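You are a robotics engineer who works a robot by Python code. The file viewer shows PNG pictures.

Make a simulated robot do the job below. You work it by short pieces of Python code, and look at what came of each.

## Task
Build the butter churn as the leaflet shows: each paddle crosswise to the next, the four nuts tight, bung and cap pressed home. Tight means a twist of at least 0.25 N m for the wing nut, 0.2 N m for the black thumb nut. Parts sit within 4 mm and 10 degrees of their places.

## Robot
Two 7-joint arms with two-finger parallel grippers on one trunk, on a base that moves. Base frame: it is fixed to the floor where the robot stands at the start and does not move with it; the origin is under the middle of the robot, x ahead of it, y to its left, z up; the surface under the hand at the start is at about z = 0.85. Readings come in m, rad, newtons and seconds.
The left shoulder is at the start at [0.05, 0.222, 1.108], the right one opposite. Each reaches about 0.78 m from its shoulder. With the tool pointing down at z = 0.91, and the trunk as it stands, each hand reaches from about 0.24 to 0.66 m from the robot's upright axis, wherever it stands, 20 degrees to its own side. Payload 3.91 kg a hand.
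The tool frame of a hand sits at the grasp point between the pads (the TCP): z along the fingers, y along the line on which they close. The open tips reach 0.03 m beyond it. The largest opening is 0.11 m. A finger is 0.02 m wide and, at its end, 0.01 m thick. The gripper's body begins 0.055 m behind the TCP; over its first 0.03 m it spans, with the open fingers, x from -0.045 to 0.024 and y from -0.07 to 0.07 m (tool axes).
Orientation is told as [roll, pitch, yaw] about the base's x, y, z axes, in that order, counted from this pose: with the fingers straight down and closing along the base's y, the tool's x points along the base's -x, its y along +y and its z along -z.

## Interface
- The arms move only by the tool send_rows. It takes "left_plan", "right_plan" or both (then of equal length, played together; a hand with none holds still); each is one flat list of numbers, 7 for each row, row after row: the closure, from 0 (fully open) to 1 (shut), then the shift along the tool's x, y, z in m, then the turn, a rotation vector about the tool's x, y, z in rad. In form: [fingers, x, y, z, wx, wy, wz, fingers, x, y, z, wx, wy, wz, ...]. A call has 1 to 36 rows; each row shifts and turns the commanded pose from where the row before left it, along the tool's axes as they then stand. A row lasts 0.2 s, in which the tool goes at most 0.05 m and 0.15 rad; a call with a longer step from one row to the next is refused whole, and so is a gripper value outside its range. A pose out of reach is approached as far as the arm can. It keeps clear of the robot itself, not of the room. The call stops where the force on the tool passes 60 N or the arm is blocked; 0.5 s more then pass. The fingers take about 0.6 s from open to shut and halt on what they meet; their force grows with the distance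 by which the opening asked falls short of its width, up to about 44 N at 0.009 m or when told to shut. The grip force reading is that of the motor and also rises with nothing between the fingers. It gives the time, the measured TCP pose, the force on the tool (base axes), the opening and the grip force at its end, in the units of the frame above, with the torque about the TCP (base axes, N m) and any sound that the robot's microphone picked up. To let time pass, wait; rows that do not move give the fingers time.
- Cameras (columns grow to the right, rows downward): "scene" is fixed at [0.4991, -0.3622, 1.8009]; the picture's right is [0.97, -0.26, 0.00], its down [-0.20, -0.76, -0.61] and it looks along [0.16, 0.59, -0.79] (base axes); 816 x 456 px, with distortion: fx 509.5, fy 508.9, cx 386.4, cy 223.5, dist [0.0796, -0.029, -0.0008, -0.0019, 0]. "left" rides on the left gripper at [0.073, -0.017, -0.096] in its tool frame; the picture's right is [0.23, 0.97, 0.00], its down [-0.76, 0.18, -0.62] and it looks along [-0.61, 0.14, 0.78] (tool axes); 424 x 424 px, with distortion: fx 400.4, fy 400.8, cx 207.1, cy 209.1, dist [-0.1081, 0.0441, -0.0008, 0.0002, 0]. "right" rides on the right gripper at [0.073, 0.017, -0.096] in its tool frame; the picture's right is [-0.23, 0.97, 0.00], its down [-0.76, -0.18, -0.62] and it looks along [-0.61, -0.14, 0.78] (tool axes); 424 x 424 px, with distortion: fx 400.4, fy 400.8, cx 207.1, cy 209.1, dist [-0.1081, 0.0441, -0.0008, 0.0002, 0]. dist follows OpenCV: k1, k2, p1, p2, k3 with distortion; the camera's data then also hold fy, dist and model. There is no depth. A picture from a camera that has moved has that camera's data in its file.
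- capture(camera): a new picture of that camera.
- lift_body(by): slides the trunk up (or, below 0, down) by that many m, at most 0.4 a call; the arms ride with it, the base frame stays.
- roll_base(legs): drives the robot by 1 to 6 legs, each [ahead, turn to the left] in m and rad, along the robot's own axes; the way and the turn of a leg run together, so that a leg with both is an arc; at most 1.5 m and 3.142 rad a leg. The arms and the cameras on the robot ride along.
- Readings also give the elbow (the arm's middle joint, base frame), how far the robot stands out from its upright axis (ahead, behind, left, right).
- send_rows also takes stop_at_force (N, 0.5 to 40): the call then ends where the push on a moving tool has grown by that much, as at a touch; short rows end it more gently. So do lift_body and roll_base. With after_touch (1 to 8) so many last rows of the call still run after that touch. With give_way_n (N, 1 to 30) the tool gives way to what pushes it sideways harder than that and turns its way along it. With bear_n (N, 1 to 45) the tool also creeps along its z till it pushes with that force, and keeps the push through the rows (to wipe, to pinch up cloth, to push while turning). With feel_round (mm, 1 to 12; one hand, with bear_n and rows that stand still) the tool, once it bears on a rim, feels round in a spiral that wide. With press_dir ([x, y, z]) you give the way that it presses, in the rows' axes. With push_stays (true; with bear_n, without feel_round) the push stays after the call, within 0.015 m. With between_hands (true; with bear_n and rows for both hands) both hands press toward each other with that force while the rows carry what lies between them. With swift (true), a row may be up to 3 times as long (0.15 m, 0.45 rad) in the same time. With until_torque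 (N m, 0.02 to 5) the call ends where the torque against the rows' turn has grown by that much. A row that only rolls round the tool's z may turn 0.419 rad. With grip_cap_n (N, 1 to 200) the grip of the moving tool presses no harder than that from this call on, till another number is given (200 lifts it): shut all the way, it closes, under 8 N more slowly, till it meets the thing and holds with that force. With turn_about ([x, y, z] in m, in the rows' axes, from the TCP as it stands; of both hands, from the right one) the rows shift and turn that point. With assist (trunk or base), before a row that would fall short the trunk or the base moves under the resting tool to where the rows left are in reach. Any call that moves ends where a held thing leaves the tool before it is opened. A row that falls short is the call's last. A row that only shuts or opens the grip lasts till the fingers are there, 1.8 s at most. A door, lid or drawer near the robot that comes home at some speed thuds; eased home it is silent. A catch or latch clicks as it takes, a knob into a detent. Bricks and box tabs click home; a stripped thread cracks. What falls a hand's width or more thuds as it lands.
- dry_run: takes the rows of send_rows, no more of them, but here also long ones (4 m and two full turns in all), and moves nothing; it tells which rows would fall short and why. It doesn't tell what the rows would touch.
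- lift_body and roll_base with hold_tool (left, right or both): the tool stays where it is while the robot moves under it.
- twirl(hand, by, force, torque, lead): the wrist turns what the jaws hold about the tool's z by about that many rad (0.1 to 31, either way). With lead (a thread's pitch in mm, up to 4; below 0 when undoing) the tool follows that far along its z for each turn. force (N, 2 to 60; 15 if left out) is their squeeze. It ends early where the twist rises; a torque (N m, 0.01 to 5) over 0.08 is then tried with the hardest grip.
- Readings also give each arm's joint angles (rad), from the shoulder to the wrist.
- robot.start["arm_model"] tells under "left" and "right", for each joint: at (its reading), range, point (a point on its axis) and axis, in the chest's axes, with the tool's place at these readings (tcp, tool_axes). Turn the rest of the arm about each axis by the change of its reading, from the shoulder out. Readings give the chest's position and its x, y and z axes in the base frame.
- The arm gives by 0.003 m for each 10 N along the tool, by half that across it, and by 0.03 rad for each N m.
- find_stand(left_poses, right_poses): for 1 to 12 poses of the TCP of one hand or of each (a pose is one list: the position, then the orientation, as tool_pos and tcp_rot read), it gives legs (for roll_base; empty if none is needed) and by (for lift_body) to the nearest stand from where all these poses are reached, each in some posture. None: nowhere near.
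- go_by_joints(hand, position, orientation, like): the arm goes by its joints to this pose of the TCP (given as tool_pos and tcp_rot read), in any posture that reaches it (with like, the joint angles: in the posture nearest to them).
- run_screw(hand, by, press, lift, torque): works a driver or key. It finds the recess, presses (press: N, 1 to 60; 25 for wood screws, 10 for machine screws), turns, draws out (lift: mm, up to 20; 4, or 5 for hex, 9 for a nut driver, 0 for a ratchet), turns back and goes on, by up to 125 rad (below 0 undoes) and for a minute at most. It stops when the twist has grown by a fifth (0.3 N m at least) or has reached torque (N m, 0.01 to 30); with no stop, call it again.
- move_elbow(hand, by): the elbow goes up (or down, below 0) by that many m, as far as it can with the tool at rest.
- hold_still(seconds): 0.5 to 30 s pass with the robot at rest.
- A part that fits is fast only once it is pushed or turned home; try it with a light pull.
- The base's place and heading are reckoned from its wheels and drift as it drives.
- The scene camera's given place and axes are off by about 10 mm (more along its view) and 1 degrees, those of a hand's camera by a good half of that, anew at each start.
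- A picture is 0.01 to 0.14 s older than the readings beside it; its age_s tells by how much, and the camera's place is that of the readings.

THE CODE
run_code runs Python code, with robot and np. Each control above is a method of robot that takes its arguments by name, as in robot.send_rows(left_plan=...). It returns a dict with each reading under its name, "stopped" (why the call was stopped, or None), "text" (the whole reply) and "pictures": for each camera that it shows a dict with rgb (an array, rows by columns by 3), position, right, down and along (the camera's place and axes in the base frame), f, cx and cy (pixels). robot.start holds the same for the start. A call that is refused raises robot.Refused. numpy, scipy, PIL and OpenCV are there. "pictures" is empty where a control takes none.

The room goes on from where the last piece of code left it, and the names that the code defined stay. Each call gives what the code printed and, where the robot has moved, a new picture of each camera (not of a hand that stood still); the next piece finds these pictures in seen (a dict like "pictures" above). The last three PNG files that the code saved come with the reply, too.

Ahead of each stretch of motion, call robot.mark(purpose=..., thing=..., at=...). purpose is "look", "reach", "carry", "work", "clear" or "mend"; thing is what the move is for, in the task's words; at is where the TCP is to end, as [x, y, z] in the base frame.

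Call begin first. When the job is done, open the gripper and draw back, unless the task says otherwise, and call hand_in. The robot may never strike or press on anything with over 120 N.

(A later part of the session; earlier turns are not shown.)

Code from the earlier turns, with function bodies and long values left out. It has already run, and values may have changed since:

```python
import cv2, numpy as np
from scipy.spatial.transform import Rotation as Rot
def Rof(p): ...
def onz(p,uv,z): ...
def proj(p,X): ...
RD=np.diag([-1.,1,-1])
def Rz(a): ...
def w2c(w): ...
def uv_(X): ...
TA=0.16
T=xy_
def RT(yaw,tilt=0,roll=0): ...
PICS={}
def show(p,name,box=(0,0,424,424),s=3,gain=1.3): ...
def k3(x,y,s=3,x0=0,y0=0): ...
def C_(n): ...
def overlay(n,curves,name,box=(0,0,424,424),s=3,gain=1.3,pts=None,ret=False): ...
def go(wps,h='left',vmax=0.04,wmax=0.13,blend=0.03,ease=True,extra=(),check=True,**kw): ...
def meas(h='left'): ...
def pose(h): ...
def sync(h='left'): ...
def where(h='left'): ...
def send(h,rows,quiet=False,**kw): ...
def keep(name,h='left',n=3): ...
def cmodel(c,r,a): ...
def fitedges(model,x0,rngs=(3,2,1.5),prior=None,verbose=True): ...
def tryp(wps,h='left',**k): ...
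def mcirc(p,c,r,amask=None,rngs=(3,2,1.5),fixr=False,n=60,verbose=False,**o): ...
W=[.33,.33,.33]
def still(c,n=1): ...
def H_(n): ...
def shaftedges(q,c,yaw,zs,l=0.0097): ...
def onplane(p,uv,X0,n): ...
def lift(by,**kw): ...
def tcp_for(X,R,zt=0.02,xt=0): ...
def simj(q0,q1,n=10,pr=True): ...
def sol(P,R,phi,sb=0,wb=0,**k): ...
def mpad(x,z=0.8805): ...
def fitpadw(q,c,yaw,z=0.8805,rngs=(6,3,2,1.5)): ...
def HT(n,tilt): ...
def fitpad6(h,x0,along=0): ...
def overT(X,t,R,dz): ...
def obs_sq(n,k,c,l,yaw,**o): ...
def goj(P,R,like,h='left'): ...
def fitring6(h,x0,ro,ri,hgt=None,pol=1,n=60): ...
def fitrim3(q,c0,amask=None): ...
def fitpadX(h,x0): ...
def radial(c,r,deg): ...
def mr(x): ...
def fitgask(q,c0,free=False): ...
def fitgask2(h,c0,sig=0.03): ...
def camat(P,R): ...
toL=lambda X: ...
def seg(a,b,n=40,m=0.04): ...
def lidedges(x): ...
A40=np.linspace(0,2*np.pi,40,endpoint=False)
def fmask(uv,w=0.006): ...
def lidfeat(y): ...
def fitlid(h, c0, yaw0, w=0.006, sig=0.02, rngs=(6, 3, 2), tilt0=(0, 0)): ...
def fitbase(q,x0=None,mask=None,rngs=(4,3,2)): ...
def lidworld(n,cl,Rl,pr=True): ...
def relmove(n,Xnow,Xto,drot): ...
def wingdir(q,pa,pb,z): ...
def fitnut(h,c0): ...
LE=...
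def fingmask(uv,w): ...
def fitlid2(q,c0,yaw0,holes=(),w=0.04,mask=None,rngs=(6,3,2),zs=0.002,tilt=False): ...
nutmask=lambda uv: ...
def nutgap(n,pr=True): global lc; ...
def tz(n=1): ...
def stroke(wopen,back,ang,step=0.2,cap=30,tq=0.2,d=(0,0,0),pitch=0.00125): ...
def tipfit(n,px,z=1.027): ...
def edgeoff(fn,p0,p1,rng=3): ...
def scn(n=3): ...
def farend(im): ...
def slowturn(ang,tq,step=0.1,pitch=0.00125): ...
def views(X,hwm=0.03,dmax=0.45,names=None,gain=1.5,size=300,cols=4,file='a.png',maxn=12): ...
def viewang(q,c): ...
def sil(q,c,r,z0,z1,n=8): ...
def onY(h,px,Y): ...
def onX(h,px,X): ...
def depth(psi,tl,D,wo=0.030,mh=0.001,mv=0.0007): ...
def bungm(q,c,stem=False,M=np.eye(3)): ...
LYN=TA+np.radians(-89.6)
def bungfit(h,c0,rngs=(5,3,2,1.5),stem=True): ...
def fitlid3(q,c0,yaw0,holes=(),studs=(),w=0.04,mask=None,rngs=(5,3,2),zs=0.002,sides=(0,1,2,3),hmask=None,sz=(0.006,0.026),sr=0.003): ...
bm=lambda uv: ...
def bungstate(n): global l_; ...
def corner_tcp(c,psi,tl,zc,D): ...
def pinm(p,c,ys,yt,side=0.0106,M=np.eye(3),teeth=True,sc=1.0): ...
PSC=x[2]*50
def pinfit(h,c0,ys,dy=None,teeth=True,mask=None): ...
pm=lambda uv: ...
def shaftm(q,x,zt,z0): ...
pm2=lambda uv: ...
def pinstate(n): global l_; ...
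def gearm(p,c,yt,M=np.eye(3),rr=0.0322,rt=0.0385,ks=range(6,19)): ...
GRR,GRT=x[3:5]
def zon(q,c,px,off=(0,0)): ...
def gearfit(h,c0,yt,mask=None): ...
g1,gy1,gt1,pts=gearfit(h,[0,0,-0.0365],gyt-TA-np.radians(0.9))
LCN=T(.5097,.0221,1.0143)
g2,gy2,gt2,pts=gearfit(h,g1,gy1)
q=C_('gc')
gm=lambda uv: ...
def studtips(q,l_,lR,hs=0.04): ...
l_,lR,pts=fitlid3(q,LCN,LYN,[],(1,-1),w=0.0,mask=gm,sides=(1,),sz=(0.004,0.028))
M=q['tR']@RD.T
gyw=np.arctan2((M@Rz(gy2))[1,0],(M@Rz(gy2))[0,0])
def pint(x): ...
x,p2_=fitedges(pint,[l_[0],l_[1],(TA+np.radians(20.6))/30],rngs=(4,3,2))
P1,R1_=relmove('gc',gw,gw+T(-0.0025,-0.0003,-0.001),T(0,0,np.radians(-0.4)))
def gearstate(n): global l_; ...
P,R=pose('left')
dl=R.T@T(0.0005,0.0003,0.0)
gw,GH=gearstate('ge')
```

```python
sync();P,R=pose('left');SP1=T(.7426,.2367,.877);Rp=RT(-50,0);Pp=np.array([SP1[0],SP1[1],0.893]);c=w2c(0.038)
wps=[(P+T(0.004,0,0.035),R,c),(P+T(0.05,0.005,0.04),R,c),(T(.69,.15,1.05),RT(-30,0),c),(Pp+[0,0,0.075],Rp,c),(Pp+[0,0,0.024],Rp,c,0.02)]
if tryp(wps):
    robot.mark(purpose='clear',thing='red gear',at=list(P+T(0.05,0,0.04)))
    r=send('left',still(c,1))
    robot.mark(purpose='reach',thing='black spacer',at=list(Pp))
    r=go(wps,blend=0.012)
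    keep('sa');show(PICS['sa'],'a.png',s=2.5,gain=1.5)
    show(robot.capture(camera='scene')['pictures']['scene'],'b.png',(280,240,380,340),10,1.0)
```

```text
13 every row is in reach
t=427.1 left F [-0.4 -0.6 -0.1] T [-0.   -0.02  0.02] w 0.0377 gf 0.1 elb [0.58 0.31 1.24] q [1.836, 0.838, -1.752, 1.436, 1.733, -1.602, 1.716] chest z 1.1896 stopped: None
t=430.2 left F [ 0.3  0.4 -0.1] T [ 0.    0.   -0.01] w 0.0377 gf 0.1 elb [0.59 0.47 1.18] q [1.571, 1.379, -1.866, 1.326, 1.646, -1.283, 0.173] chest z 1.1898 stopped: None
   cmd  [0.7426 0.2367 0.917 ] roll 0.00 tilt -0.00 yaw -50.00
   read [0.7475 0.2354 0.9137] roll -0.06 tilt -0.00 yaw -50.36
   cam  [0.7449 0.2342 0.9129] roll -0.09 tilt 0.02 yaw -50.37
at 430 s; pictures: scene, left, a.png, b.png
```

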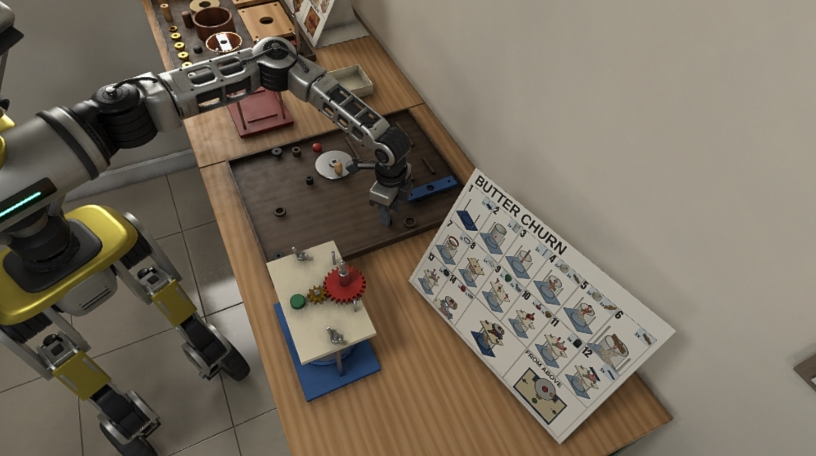

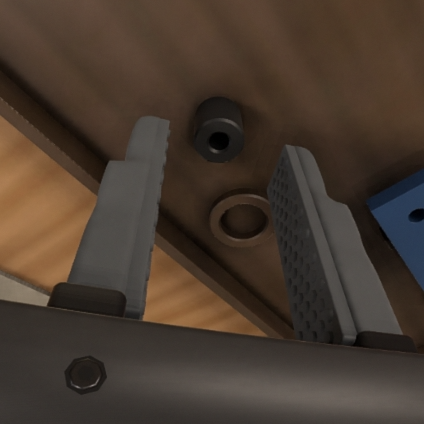

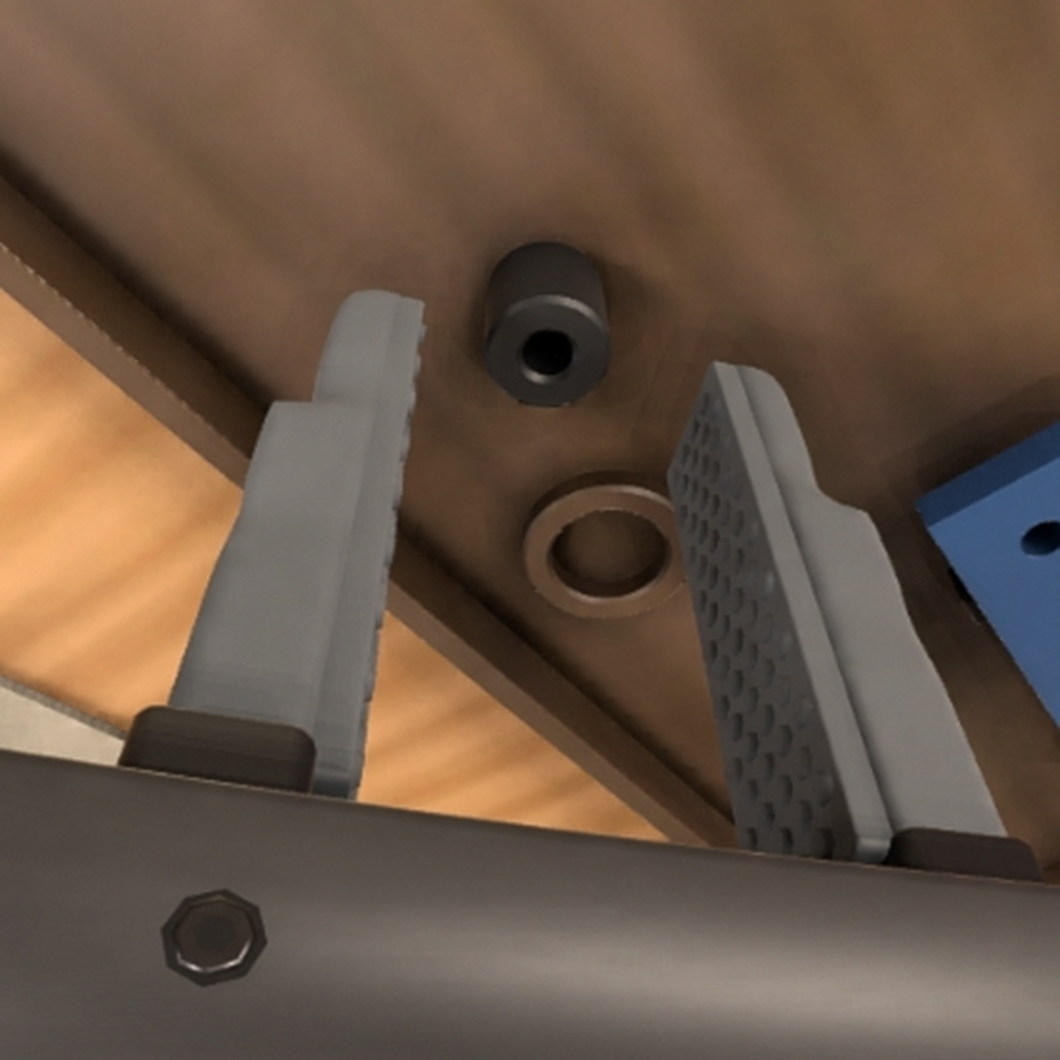

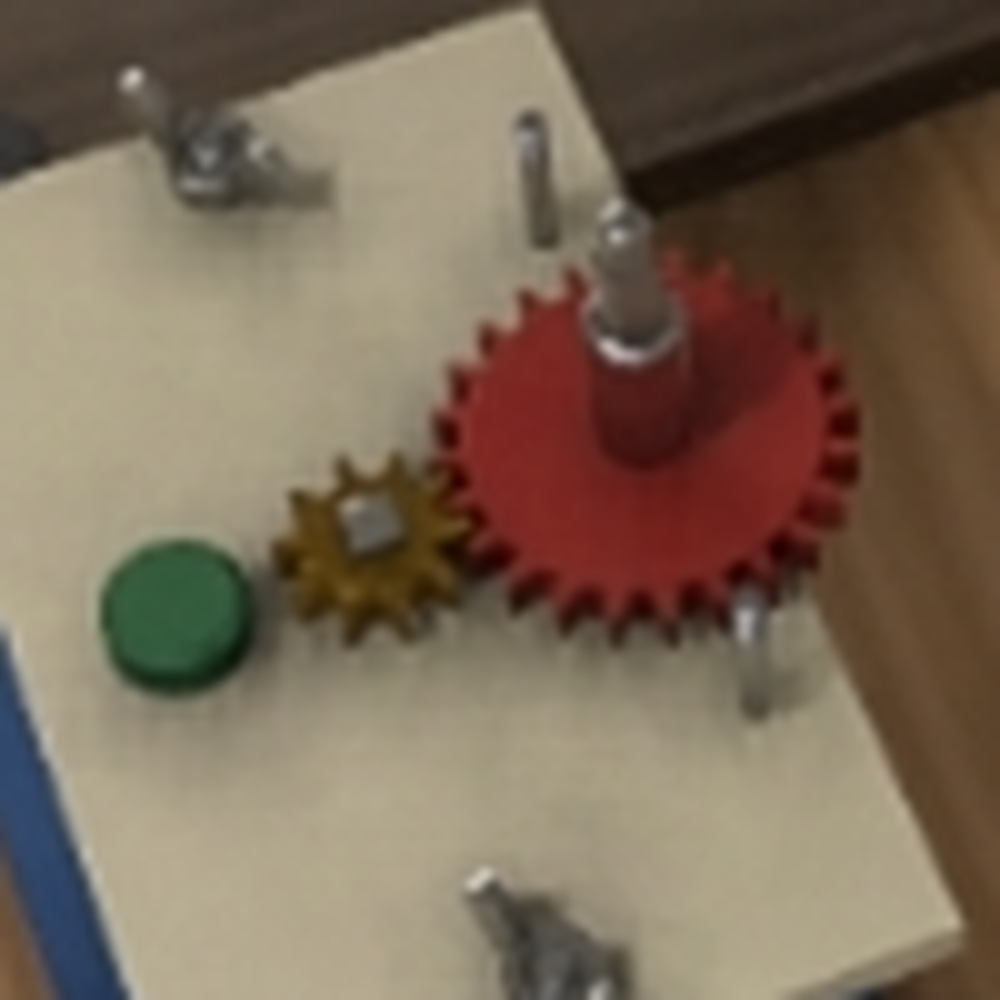

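```python
sync();q=C_('sa')
def tubem(q,c,r,ht,rh,M=np.eye(3),far=True,ch=0.0006):
    c=np.array(c);a0=viewang(q,c);near=a0+np.pi+np.radians(np.linspace(-70,70,20));fa=a0+np.radians(np.linspace(-65,65,20));Z=np.zeros(3)
    L=[(cmodel([0,0,-ht+ch],r,near),dict(minG=1.2)),(cmodel(Z,rh,a0+np.pi+np.radians(np.linspace(-110,110,24))),dict(wts=W,pol=1,minG=1.2))]
    if far: L.append((cmodel([0,0,-ch/2],r-ch/2,fa),dict(minG=1.2)))
    return [(q,X@M.T+c,Tn@M.T,o) for (X,Tn),o in L]
c0=onz(q,k3(547,353,2.5),.877)
x,pts=fitedges(lambda x:tubem(q,x[:3],x[3],x[2]-.8565,x[4])+[(q,*sil(q,x[:2],x[3],.859,x[2]-0.003),dict(minG=1))],[*c0,.009,.0036],rngs=(5,3,2,1.5));print(uv_(x[:3]),x[3:],'tP',uv_(q['tP']))
overlay('sa',[m[1] for m in tubem(q,x[:3],x[3],x[2]-.8565,x[4])],'a.png',(180,85,260,170),11,2.5)
for z in (.8745,.8765,.8785): print(z,uv_(onz(q,k3(547,353,2.5),z)),uv_(onz(C_('n2a'),k3(230,302,2.5),z)),uv_(onz(C_('n2c'),(64,146),z)))
```

```text
fit n=78 med|e|=0.27
[0.7428 0.235  0.8753] [0.0091 0.0037] tP [0.7449 0.2342 0.9129]
0.8745 [0.7432 0.2347 0.8745] [0.7429 0.2353 0.8745] [0.7451 0.2343 0.8745]
0.8765 [0.7423 0.2353 0.8765] [0.7423 0.2363 0.8765] [0.7443 0.2355 0.8765]
0.8785 [0.7413 0.2359 0.8785] [0.7417 0.2373 0.8785] [0.7435 0.2366 0.8785]
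at 430 s; pictures: a.png
```

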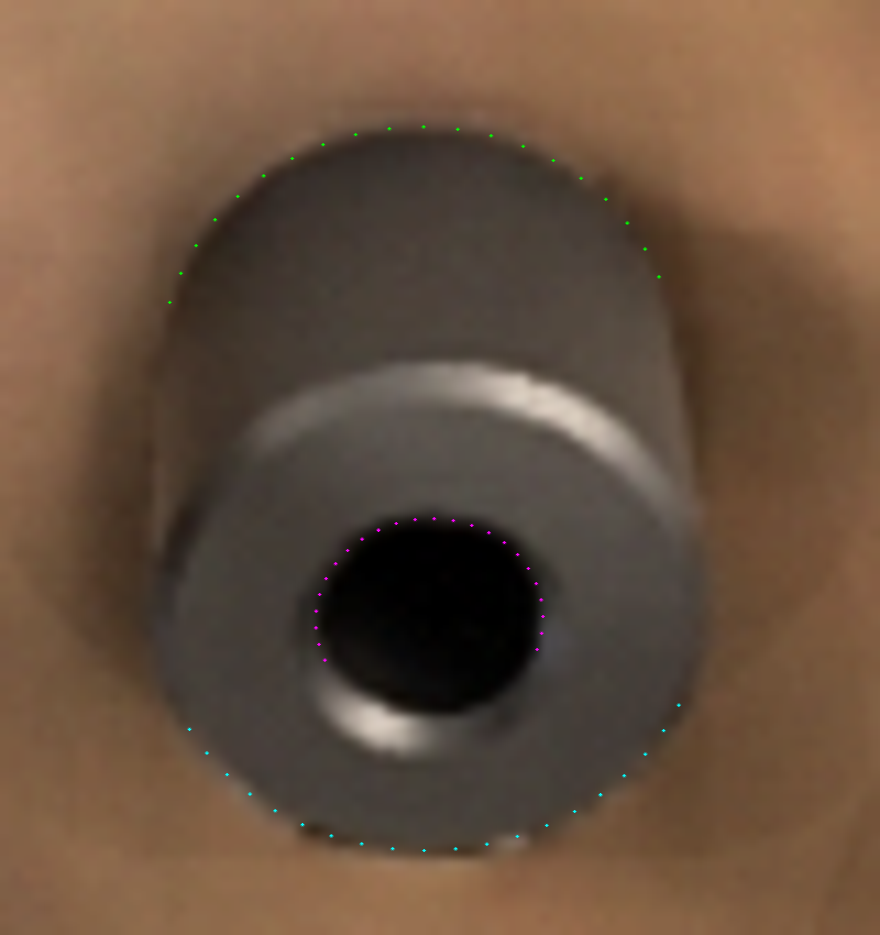

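```python
SP1=x[:3].copy();P,R=pose('left');d=np.array([SP1[0],SP1[1],SP1[2]+0.0168])-q['tP']
r=go([(P+d*[1,1,0.4],R,w2c(0.032),0.004),(P+d,R,w2c(0.028),0.004)],blend=0,ease=False,stop_at_force=4)
assert not r['stopped']
r=send('left',still(1.0,1),grip_cap_n=25)
def tubefit(h,c0,r=0.0091,ht=0.0193,rh=0.0037,zs=0.001):
    def m(y):
        M=Rot.from_rotvec([y[3]*30,y[4]*30,0]).as_matrix();return tubem(h,y[:3],r,ht,rh,M)
    y,pts=fitedges(m,[*c0,0,0],rngs=(5,3,2,1.5),prior=lambda y:np.r_[y[3:]*30/0.02*0.3,(y[2]-c0[2])/zs*0.3]);return y[:3],np.degrees(y[3:]*30),pts
keep('sb');h=H_('sb');s1,st1,pts=tubefit(h,[0,0,SP1[2]-meas()[0][2]]);print(s1,st1)
overlay(h,[],'b.png',(170,110,280,230),7,2.0,pts=pts)
assert 0.014<r['left_grip_width']<0.02
LCN=T(.5099,.0217,1.0143);LYN=TA+np.radians(-89.4);STA=LCN+Rz(LYN)@[.053,.051,.040];STB=LCN+Rz(LYN)@[-.053,.051,.040]
Rt=RT(-90,0);Pt=STA+[0,0,0.020+0.007]-Rt@(RD.T@s1);print(uv_(Pt))
sync();P,R=pose('left')
robot.mark(purpose='carry',thing='black spacer',at=list(Pt-[0,0,0.047]))
r=go([(P+T(-0.005,-0.005,0.07),R,1.0),(T(.66,.08,1.085),RT(-72,0),1.0),(T(.61,-.02,1.115),Rt,1.0),(Pt+[0,0,0.017],Rt,1.0,0.025),(Pt,Rt,1.0,0.008)],blend=0.015)
keep('sc');h=H_('sc');s2,st2,pts=tubefit(h,s1);print(s2,st2)
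overlay('sc',[cmodel(STA,0.003,A40)[0],cmodel(STA-[0,0,0.04],0.003,A40)[0]],'a.png',s=2.5,gain=1.1,pts=pts)
```

```text
t=431.9 left F [-1.   0.4  0.5] T [ 0.03 -0.    0.  ] w 0.0275 gf 0.1 elb [0.59 0.46 1.18] q [1.517, 1.36, -1.878, 1.309, 1.658, -1.22, 0.171] chest z 1.1898 stopped: None
   cmd  [0.7441 0.2356 0.8925] roll -0.07 tilt 0.01 yaw -50.37
   read [0.7452 0.2355 0.8915] roll -0.06 tilt -0.00 yaw -50.48
   cam  [0.7438 0.2352 0.8913] roll -0.01 tilt 0.07 yaw -50.37
t=432.9 left F [-0.5 -0.1  0.1] T [0. 0. 0.] w 0.0171 gf 25.8 elb [0.59 0.46 1.18] q [1.517, 1.36, -1.878, 1.309, 1.658, -1.22, 0.171] chest z 1.1898 stopped: None
   fit n=64 med|e|=0.19
[-0.0017  0.0001 -0.0147] [-0.6865 -1.1561]
[ 0.5613 -0.0324  1.096 ]
t=436.4 left F [-0.7  0.6 -0.6] T [-0.02 -0.02  0.03] w 0.0171 gf 25.7 elb [0.55 0.25 1.25] q [1.812, 0.627, -1.672, 1.121, 1.724, -1.688, 0.042] chest z 1.1911 stopped: None
   cmd  [ 0.5613 -0.0324  1.096 ] roll 0.00 tilt -0.00 yaw -90.00
   read [ 0.5603 -0.0298  1.0974] roll 0.29 tilt 0.17 yaw -89.73
   cam  [ 0.5581 -0.032   1.0966] roll 0.20 tilt 0.23 yaw -89.75
   fit n=60 med|e|=0.15
[-0.0011 -0.     -0.0152] [ 0.3968 -0.4037]
at 436 s; pictures: scene, left, b.png, a.png
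```

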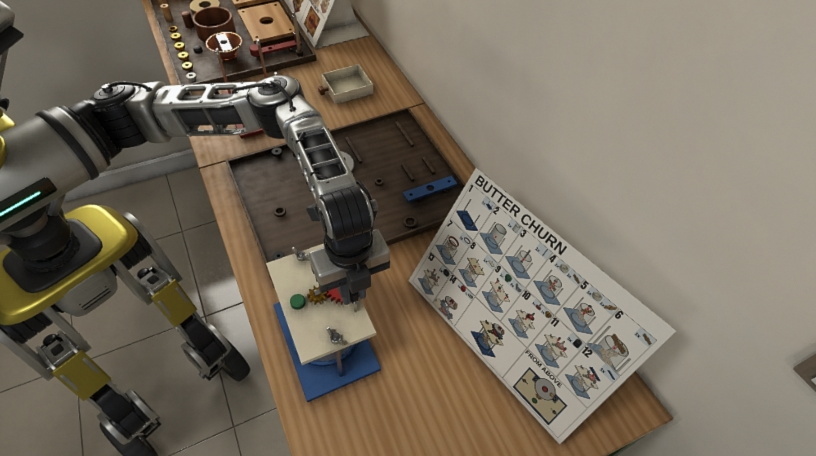

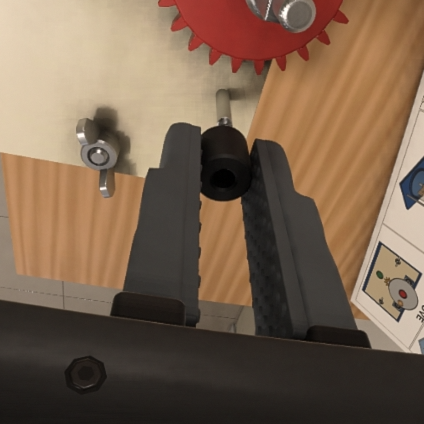

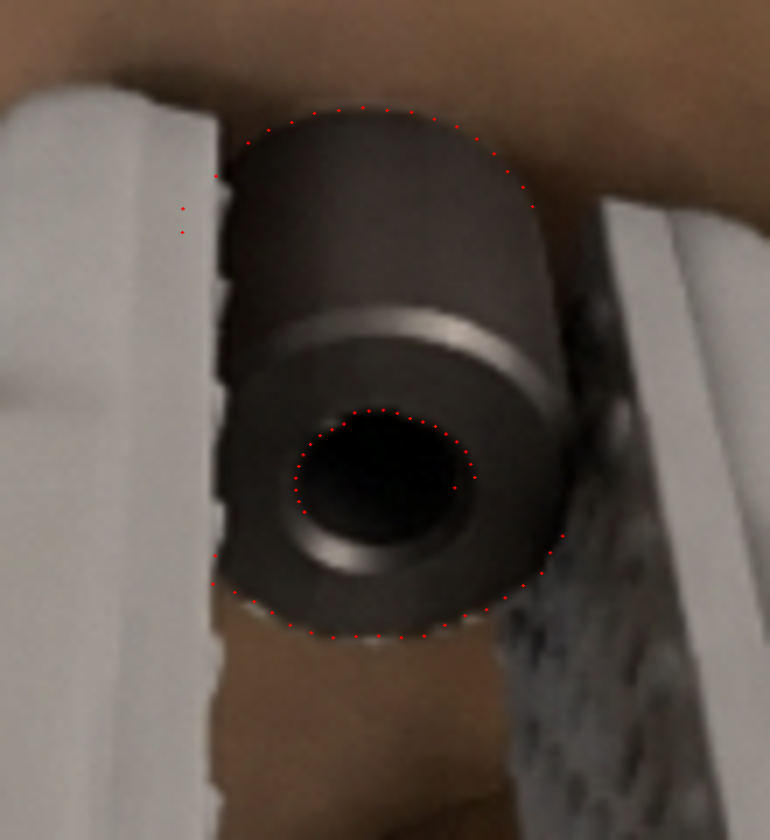

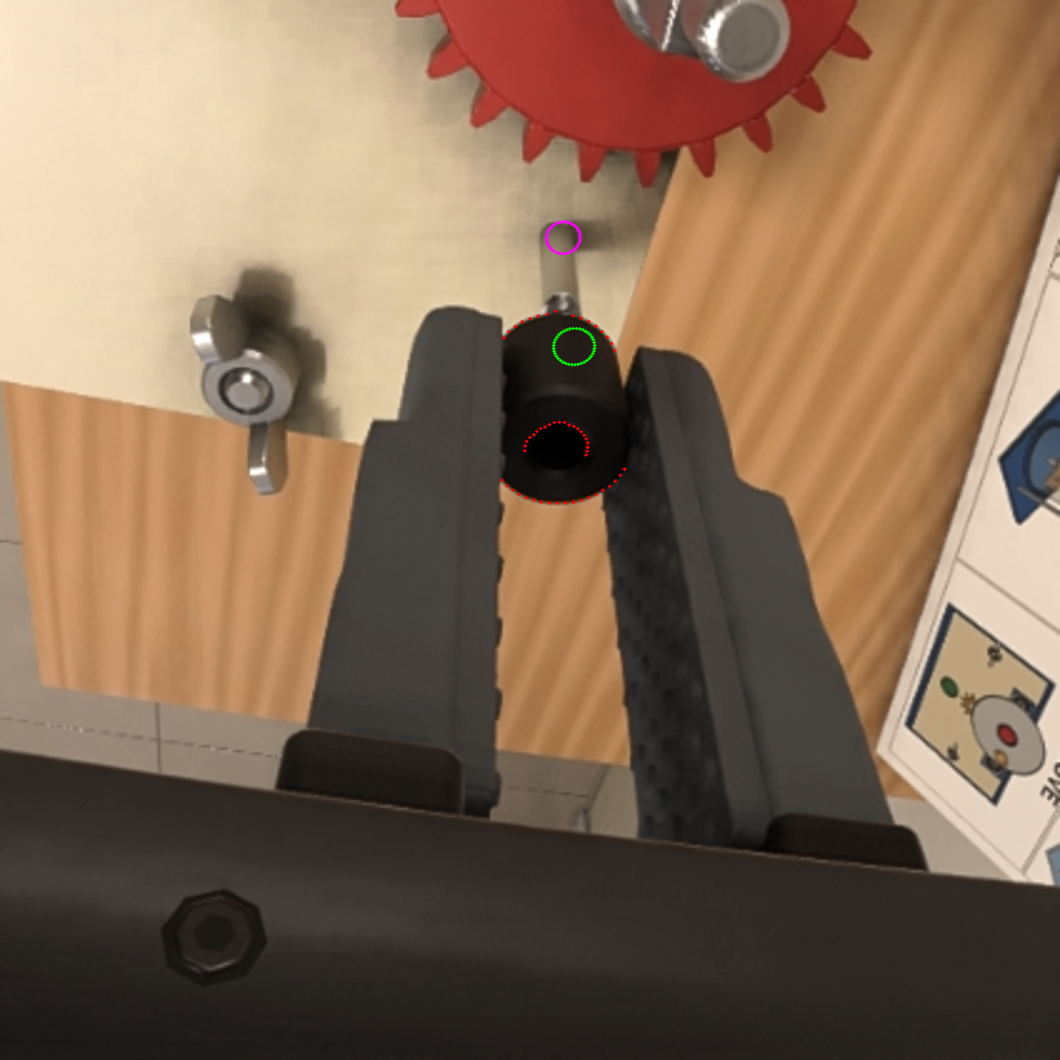

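```python
q=C_('sc')
def fitstud(q,l0,s,sides,mask,rod=None,zs=0.002,sz=(0.004,0.024)):
    y0=np.r_[l0,LYN/10]
    def feats(y):
        Rm=Rz(y[3]*10);L=[(LE[i][0]@Rm.T+y[:3],LE[i][1]@Rm.T,dict(minG=2.5)) for i in sides]
        c=Rm@[s*0.053,0.051,0]+y[:3];L.append((*sil(q,c,0.003,c[2]+sz[0],c[2]+sz[1],14),dict(minG=1.2)))
        L.append((*cmodel(c,0.003,viewang(q,c)+np.pi+np.radians(np.linspace(-60,60,9))),dict(minG=1.2)))
        if rod is not None: L.append((*cmodel(Rm@[rod*0.09,0,0.0127]+y[:3],0.003,A40),dict(minG=2)))
        return L
    K=[]
    for X,Tn,o in feats(y0):
        uv=proj(q,X);Xc=(X-q['position'])@Rof(q);K.append(fingmask(uv,0.017)&(Xc[:,2]>0.04)&(np.abs(Xc[:,:2]).max(1)<0.7*Xc[:,2])&mask(uv) | ((np.abs(uv[:,0]-224)<12)&(uv[:,1]<122)&(uv[:,1]>3)&mask(uv)))
    y,pts=fitedges(lambda y:[(q,X[k],Tn[k],o) for (X,Tn,o),k in zip(feats(y),K) if k.sum()>2],y0,rngs=(5,3,2),prior=lambda y:np.r_[(y[2]-l0[2])/zs*0.3])
    print('lid',uv_(y[:3]),np.degrees(y[3]*10-TA).round(2));return y[:3],Rz(y[3]*10),pts
sm=lambda uv:~((np.abs(uv[:,0]-225)<28)&(uv[:,1]>122))&~((uv[:,1]<78)&(uv[:,0]>155))&~((np.abs(uv[:,0]-105)<18)&(uv[:,1]>150))
l_,lR,pts=fitstud(q,LCN,1,(0,1),sm)
st=l_+lR@[.053,.051,.04];M=q['tR']@RD.T;sb=q['tP']+M@(s2+[0,0,-0.02]);print('stud',uv_(st),'spacer bottom',uv_(sb),'diff',uv_(st-sb))
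GH=l_+lR@[0,.051,0]
x,p2_=fitedges(lambda x:gearm(q,x[:3],x[3]*30,rr=GRR,rt=GRT,ks=range(14,23))[1:],[GH[0],GH[1],GH[2]+0.012,(TA+0.01)/30],rngs=(4,3,2,1.5));print('gear rel hole',uv_(x[:3]-GH),np.degrees(x[3]*30-TA))
for dz in (0.0668,): print('axle tip rel',uv_(mcirc(q,onz(q,k3(750,36,2.5),x[2]+dz),0.003,minG=2)[0]-GH))
overlay('sc',[cmodel(st,0.003,A40)[0],cmodel(st-[0,0,0.04],0.003,A40)[0]],'a.png',(140,0,360,170),5,1.1,pts=np.vstack([pts,p2_]))
```

```text
fit n=76 med|e|=0.08
lid [0.5089 0.021  1.0129] -89.55
stud [ 0.5603 -0.0316  1.0529] spacer bottom [ 0.5582 -0.031   1.0614] diff [ 0.0021 -0.0007 -0.0084]
   fit n=47 med|e|=0.44
gear rel hole [0.0005 0.0005 0.0067] 1.810692335245504
axle tip rel [ 0.0032 -0.0007  0.0735]
at 436 s; pictures: a.png
```

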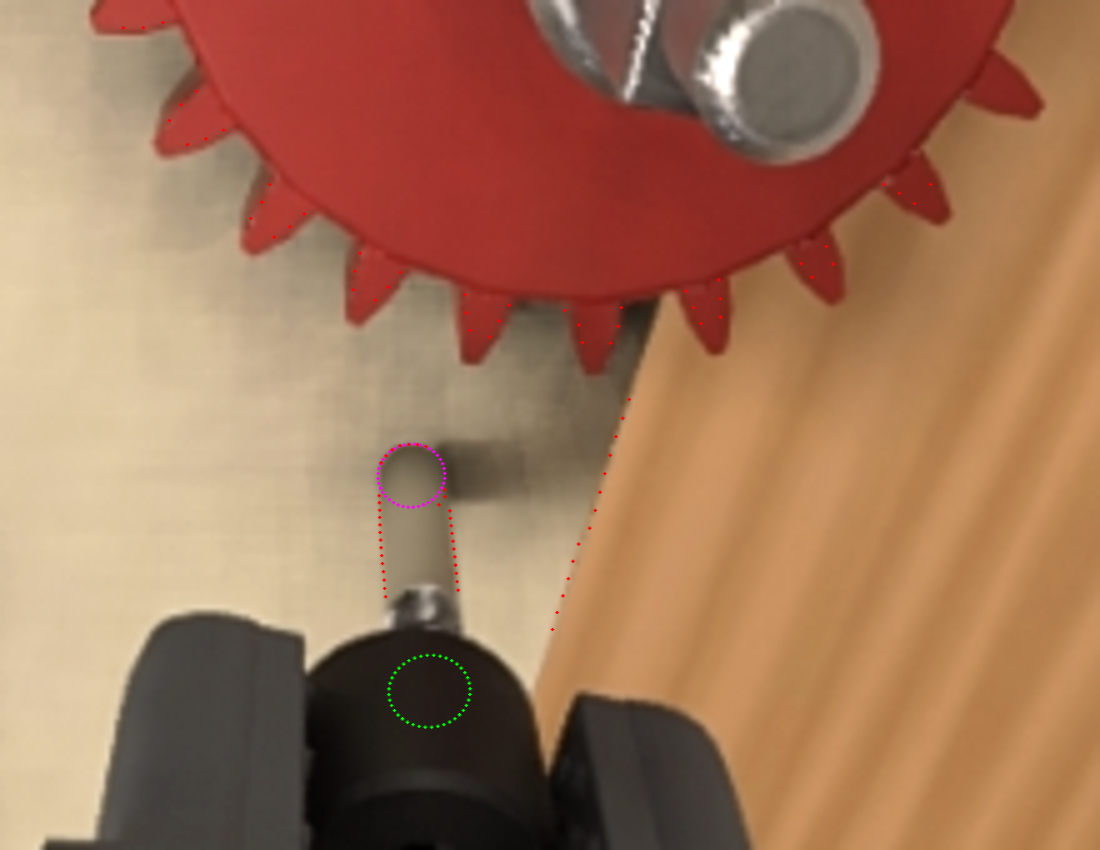

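```python
def gearm2(p,c,yt,ks):
    L=gearm(p,c,yt,rr=GRR,rt=GRT,ks=ks)[1];return [(p,L[1],L[2],dict(wts=[0,1,0],pol=1,minG=3))]
x,p2_=fitedges(lambda x:gearm2(q,x[:3],x[3]*30,range(14,23)),[GH[0],GH[1],GH[2]+0.012,(TA+0.01)/30],rngs=(4,3,2,1.5));print('gear rel hole',uv_(x[:3]-GH),np.degrees(x[3]*30-TA))
print('axle tip rel',uv_(mcirc(q,onz(q,k3(750,36,2.5),x[2]+0.0668),0.003,minG=2)[0]-GH))
P,R=pose('left');d=T(0.0018,-0.0004,0)
r=go([(P+d+[0,0,-0.004],R,1.0,0.002),(P+d+[0,0,-0.014],R,1.0,0.0025),(P+d+[0,0,-0.053],R,1.0,0.005)],blend=0,ease=False,stop_at_force=3.5)
keep('sd');h=H_('sd');s3,st3,pts=tubefit(h,s2);print(s3,st3)
show(PICS['sd'],'a.png',s=2.5,gain=1.1)
```

```text
fit n=49 med|e|=0.12
gear rel hole [-0.0003  0.0011  0.0145] 1.3527412997143118
axle tip rel [0.0011 0.0006 0.0813]
t=439.0 left F [-0.  -0.2 -0.1] T [-0.01 -0.01 -0.04] w 0.0171 gf 26.1 elb [0.55 0.26 1.24] q [1.787, 0.637, -1.7, 1.133, 1.723, -1.642, 0.04] chest z 1.1922 stopped: stopped in row 10 (left hand): the force on the tool changed by as much as was asked; the commanded pose now lies on the row's line, as far along as the tool got
    stopped in row 10 (left hand): the force on the tool changed by as much as was asked; the commanded pose now lies on the row's line, as far along as the tool got
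   cmd  [ 0.5623 -0.0312  1.0777] roll 0.32 tilt 0.25 yaw -89.75
   read [ 0.5625 -0.0303  1.0777] roll 0.34 tilt 0.17 yaw -89.73
   cam  [ 0.5621 -0.032   1.0776] roll 0.29 tilt 0.33 yaw -89.76
   fit n=61 med|e|=0.12
[-0.0011 -0.     -0.0152] [ 0.4226 -0.4336]
at 439 s; pictures: scene, left, a.png
```

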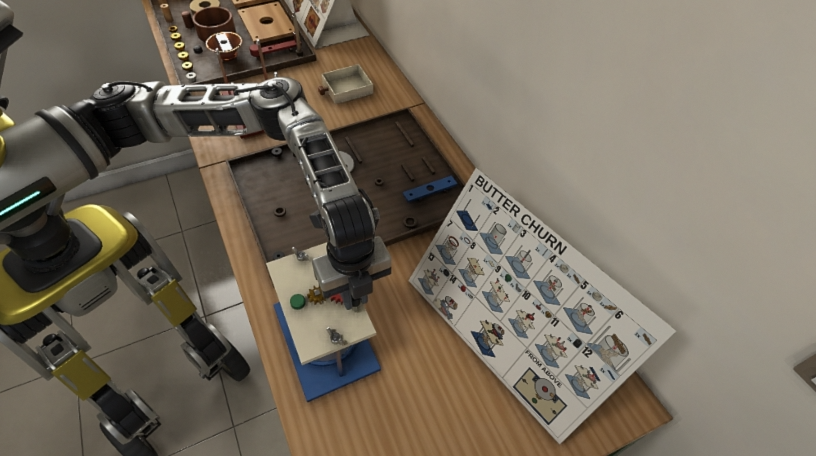

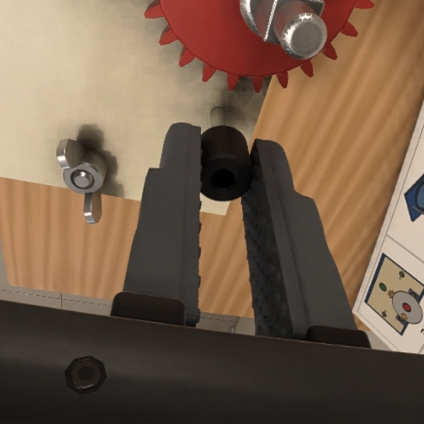

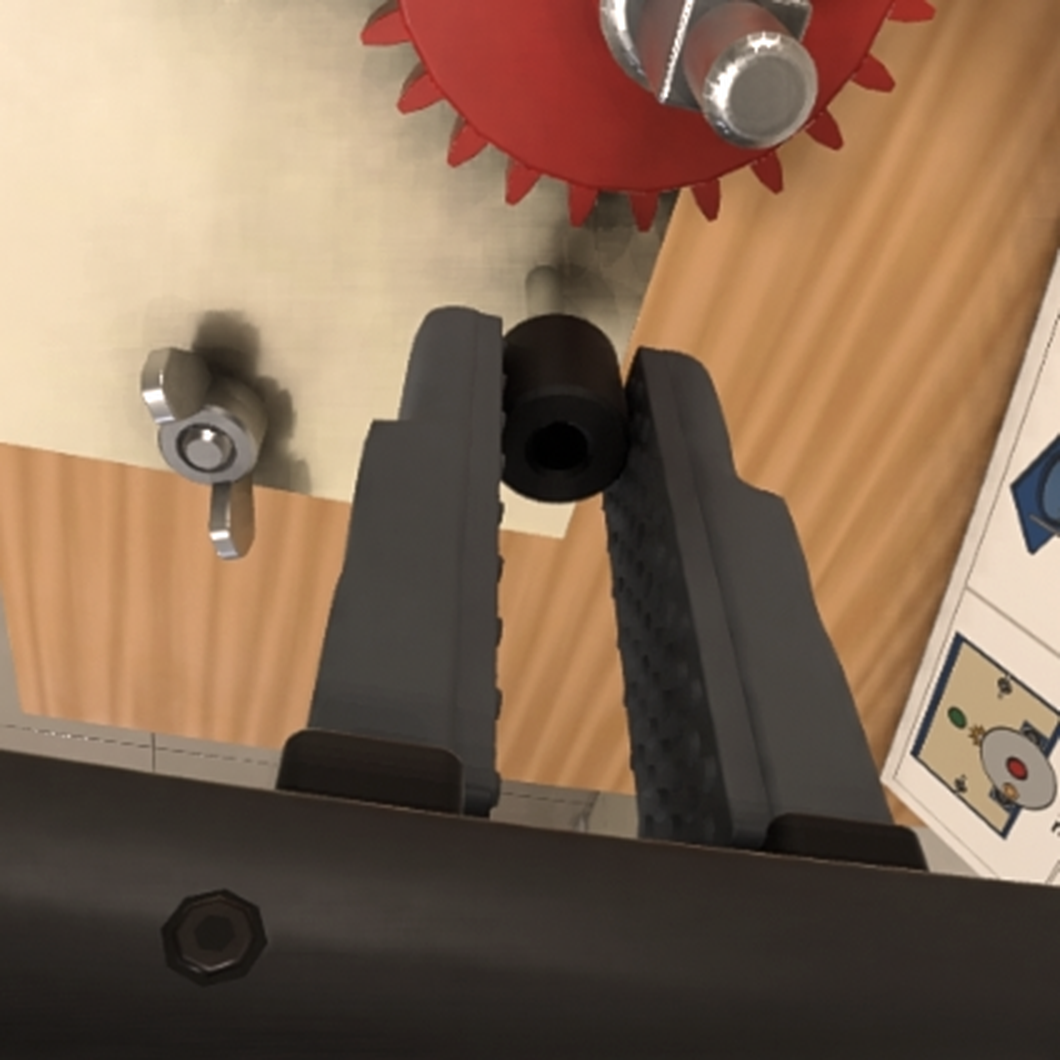

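```python
q=C_('sd')
sm=lambda uv:~((np.abs(uv[:,0]-225)<28)&(uv[:,1]>123)&(uv[:,1]<202))&~((uv[:,1]<95)&(uv[:,0]>140))&~((np.abs(uv[:,0]-90)<14)&(uv[:,1]>180))
l_,lR,pts=fitstud(q,LCN,1,(0,1),sm,rod=1,sz=(0.002,0.009))
st=l_+lR@[.053,.051,.04];M=q['tR']@RD.T;sb=q['tP']+M@(s3+[0,0,-0.02]);print('stud',uv_(st),'spacer bottom',uv_(sb),'diff',uv_(st-sb))
GH=l_+lR@[0,.051,0]
x,p2_=fitedges(lambda x:gearm2(q,x[:3],x[3]*30,range(14,23)),[GH[0],GH[1],GH[2]+0.013,(TA+0.02)/30],rngs=(4,3,2,1.5));print('gear rel hole',uv_(x[:3]-GH),np.degrees(x[3]*30-TA))
overlay('sd',[cmodel(st-[0,0,0.04],0.003,A40)[0]],'a.png',(50,60,300,240),4,1.1,pts=pts)
qq=C_('ge');lg_,lRg,_=fitlid3(qq,LCN,LYN,[],(1,-1),w=0.0,mask=gm,sides=(1,),sz=(0.004,0.028))
overlay('ge',[cmodel(lg_+[0,0,z],0.01125,A40)[0] for z in (0.010,0.014)]+[cmodel(lg_+[0,0,z],0.018,A40)[0] for z in (0.010,0.014)],'b.png',(195,0,325,70),8,1.5)
```

```text
fit n=99 med|e|=0.16
lid [0.5103 0.0205 1.0132] -89.47
stud [ 0.5618 -0.0321  1.0532] spacer bottom [ 0.5622 -0.0311  1.0424] diff [-0.0004 -0.001   0.0108]
   fit n=50 med|e|=0.16
gear rel hole [-0.0001  0.0012  0.0143] 1.2811931991328351
   fit n=88 med|e|=0.13
lid [0.5097 0.0205 1.016 ] -88.94
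at 439 s; pictures: a.png, b.png
```

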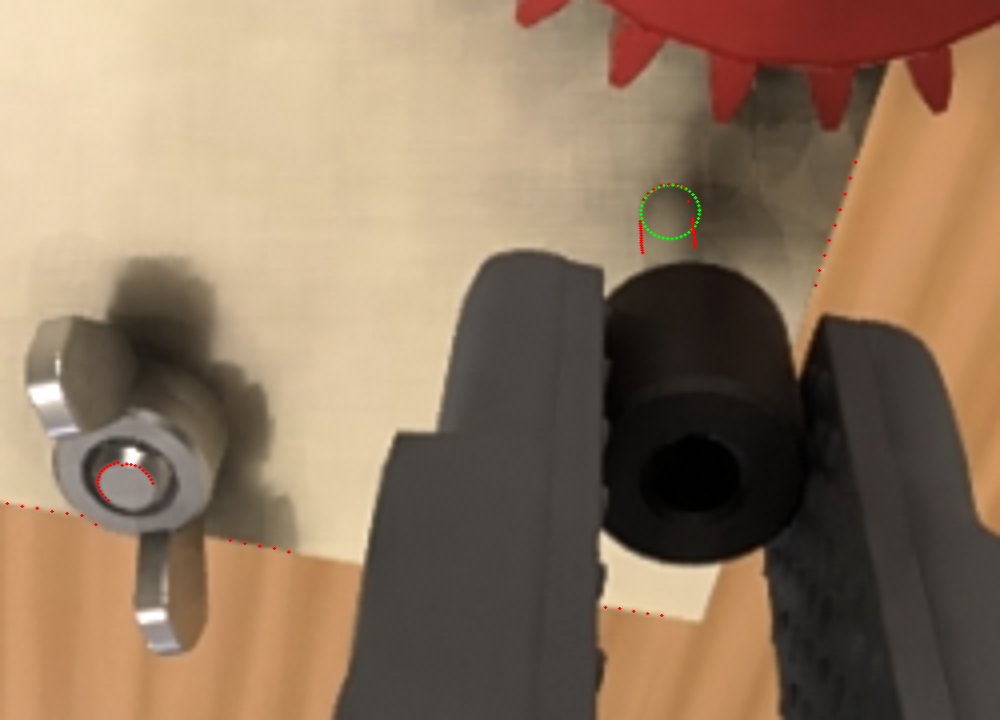

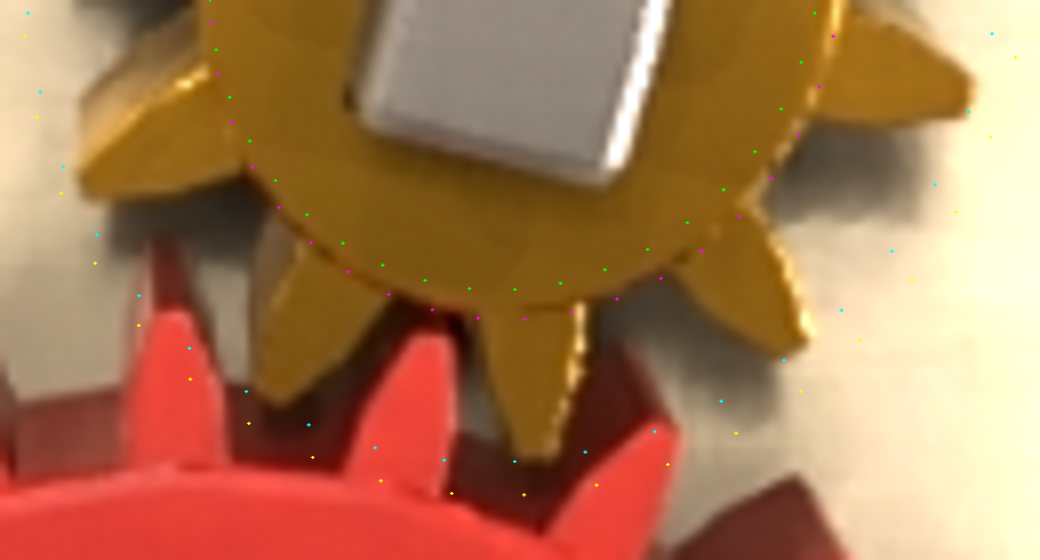

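```python
P,R=pose('left');d=T(-0.0003,-0.0008,0)
r=go([(P+d+[0,0,0.0003],R,1.0,0.001),(P+d+[0,0,-0.004],R,1.0,0.0015),(P+d+[0,0,-0.034],R,1.0,0.005)],blend=0,ease=False,stop_at_force=3.5)
keep('se');h=H_('se');s3,st3,pts=tubefit(h,s2);print(s3,st3);q=C_('se')
l_,lR,pts=fitstud(q,LCN,1,(0,1),sm,rod=1,sz=(0.001,0.003))
st=l_+lR@[.053,.051,0];M=q['tR']@RD.T;sb=q['tP']+M@(s3+[0,0,-0.02]);print('stud foot',uv_(st),'spacer bottom',uv_(sb),'diff',uv_(st-sb))
show(PICS['se'],'a.png',s=2,gain=1.1)
```

```text
t=441.6 left F [-0.7  0.4  0.7] T [-0.02  0.01  0.  ] w 0.0171 gf 25.2 elb [0.55 0.26 1.23] q [1.735, 0.646, -1.698, 1.152, 1.696, -1.593, 0.049] chest z 1.1922 stopped: stopped in row 10 (left hand): the force on the tool changed by as much as was asked; the commanded pose now lies on the row's line, as far along as the tool got
    stopped in row 10 (left hand): the force on the tool changed by as much as was asked; the commanded pose now lies on the row's line, as far along as the tool got
   cmd  [ 0.5617 -0.0326  1.0498] roll 0.30 tilt 0.26 yaw -89.75
   read [ 0.5618 -0.0314  1.0495] roll 0.34 tilt 0.17 yaw -89.73
   cam  [ 0.5616 -0.0338  1.05  ] roll 0.26 tilt 0.35 yaw -89.78
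   fit n=44 med|e|=0.22
[-0.0019 -0.0002 -0.0142] [ 0.3903 -1.039 ]
   fit n=61 med|e|=0.23
lid [0.5096 0.0217 1.0164] -89.46
stud foot [ 0.5611 -0.0308  1.0164] spacer bottom [ 0.5616 -0.0322  1.0158] diff [-0.0005  0.0013  0.0006]
at 442 s; pictures: scene, left, a.png
```

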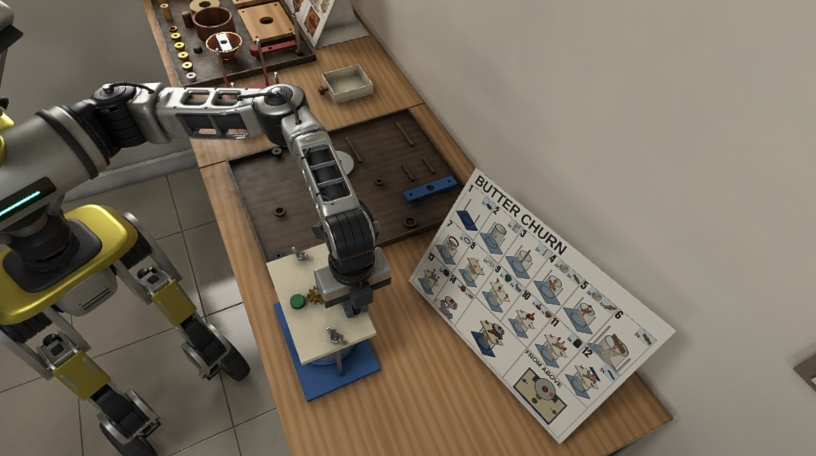

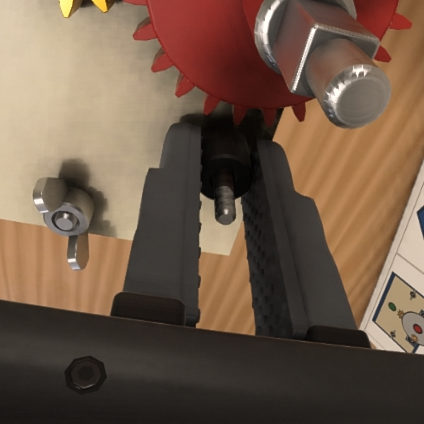

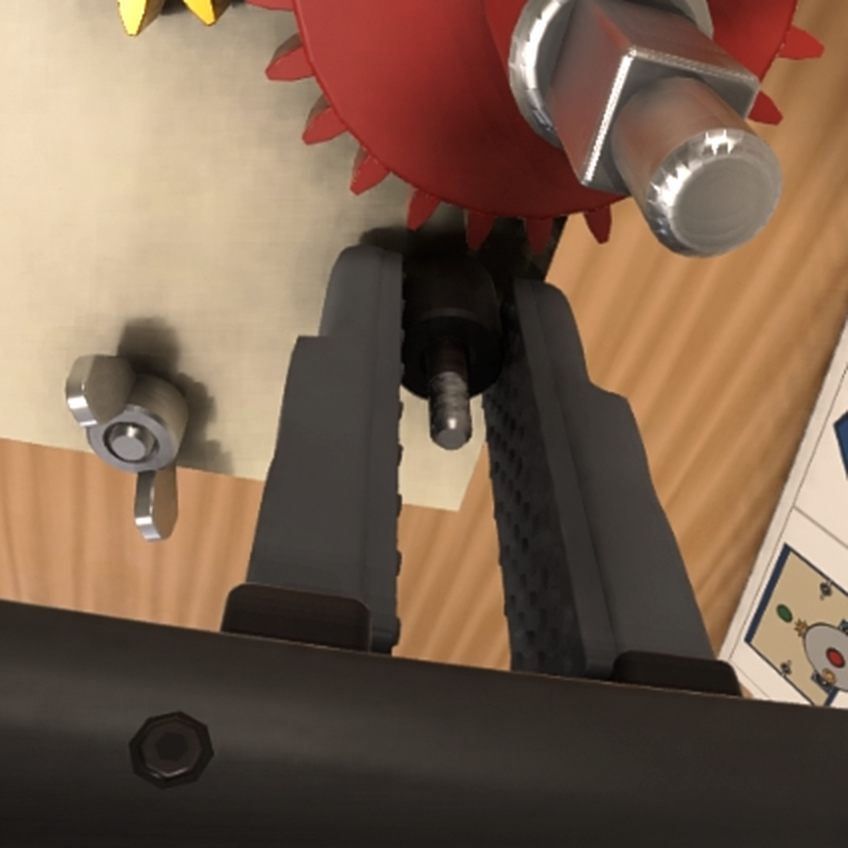

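```python
Xs=[onz(C_('la'),k3(719,680,2.5),.8765),onz(C_('ld'),k3(819,551,2.5),.8765),onz(C_('lc'),k3(904,796,2.5),.8765)];print([uv_(x) for x in Xs]);SP2=np.mean(Xs[:2],0)
P,R=pose('left');Rp=RT(-70,0);Pp=np.array([SP2[0],SP2[1],0.893]);c=w2c(0.032)
wps=[(P+[0,0,0.045],R,c),(T(.615,-.015,1.10),R,c),(T(.63,.13,1.08),RT(-84,0),c),(T(.62,.31,1.01),RT(-75,0),c),(Pp+[0,0,0.06],Rp,c),(Pp+[0,0,0.026],Rp,c,0.015)]
if tryp(wps+[(Pp,Rp,c)]):
    robot.mark(purpose='clear',thing='black spacer',at=list(P+[0,0,0.045]))
    r=send('left',still(w2c(0.028),1),quiet=True)
    robot.mark(purpose='reach',thing='black spacer',at=list(Pp))
    r=go(wps,blend=0.012)
    keep('ta');q=C_('ta');sync()
    x,pts=fitedges(lambda x:tubem(q,x[:3],0.0091,0.0193,0.0037),[SP2[0],SP2[1],.876],rngs=(9,5,3,2),prior=lambda x:np.array([(x[2]-.876)/0.0005]));print(uv_(x))
    overlay('ta',[],'a.png',s=2.5,gain=1.5,pts=pts)
```

```text
[array([0.6125, 0.4272, 0.8765]), array([0.6119, 0.4303, 0.8765]), array([0.611 , 0.4293, 0.8765])]
19 every row is in reach
t=446.2 left F [-0.8 -0.2 -0.2] T [0.   0.   0.01] w 0.0318 gf 0.1 elb [0.45 0.66 1.15] q [1.758, 2.232, -1.955, 2.094, 1.354, -1.426, -0.206] chest z 1.1913 stopped: None
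   cmd  [0.6122 0.4288 0.919 ] roll 0.00 tilt -0.00 yaw -70.00
   read [0.615  0.43   0.9177] roll -0.11 tilt 0.17 yaw -70.02
   cam  [0.6151 0.4297 0.9174] roll -0.12 tilt 0.15 yaw -70.08
   fit n=65 med|e|=0.31
[0.6132 0.4291 0.876 ]
at 446 s; pictures: scene, left, a.png
```

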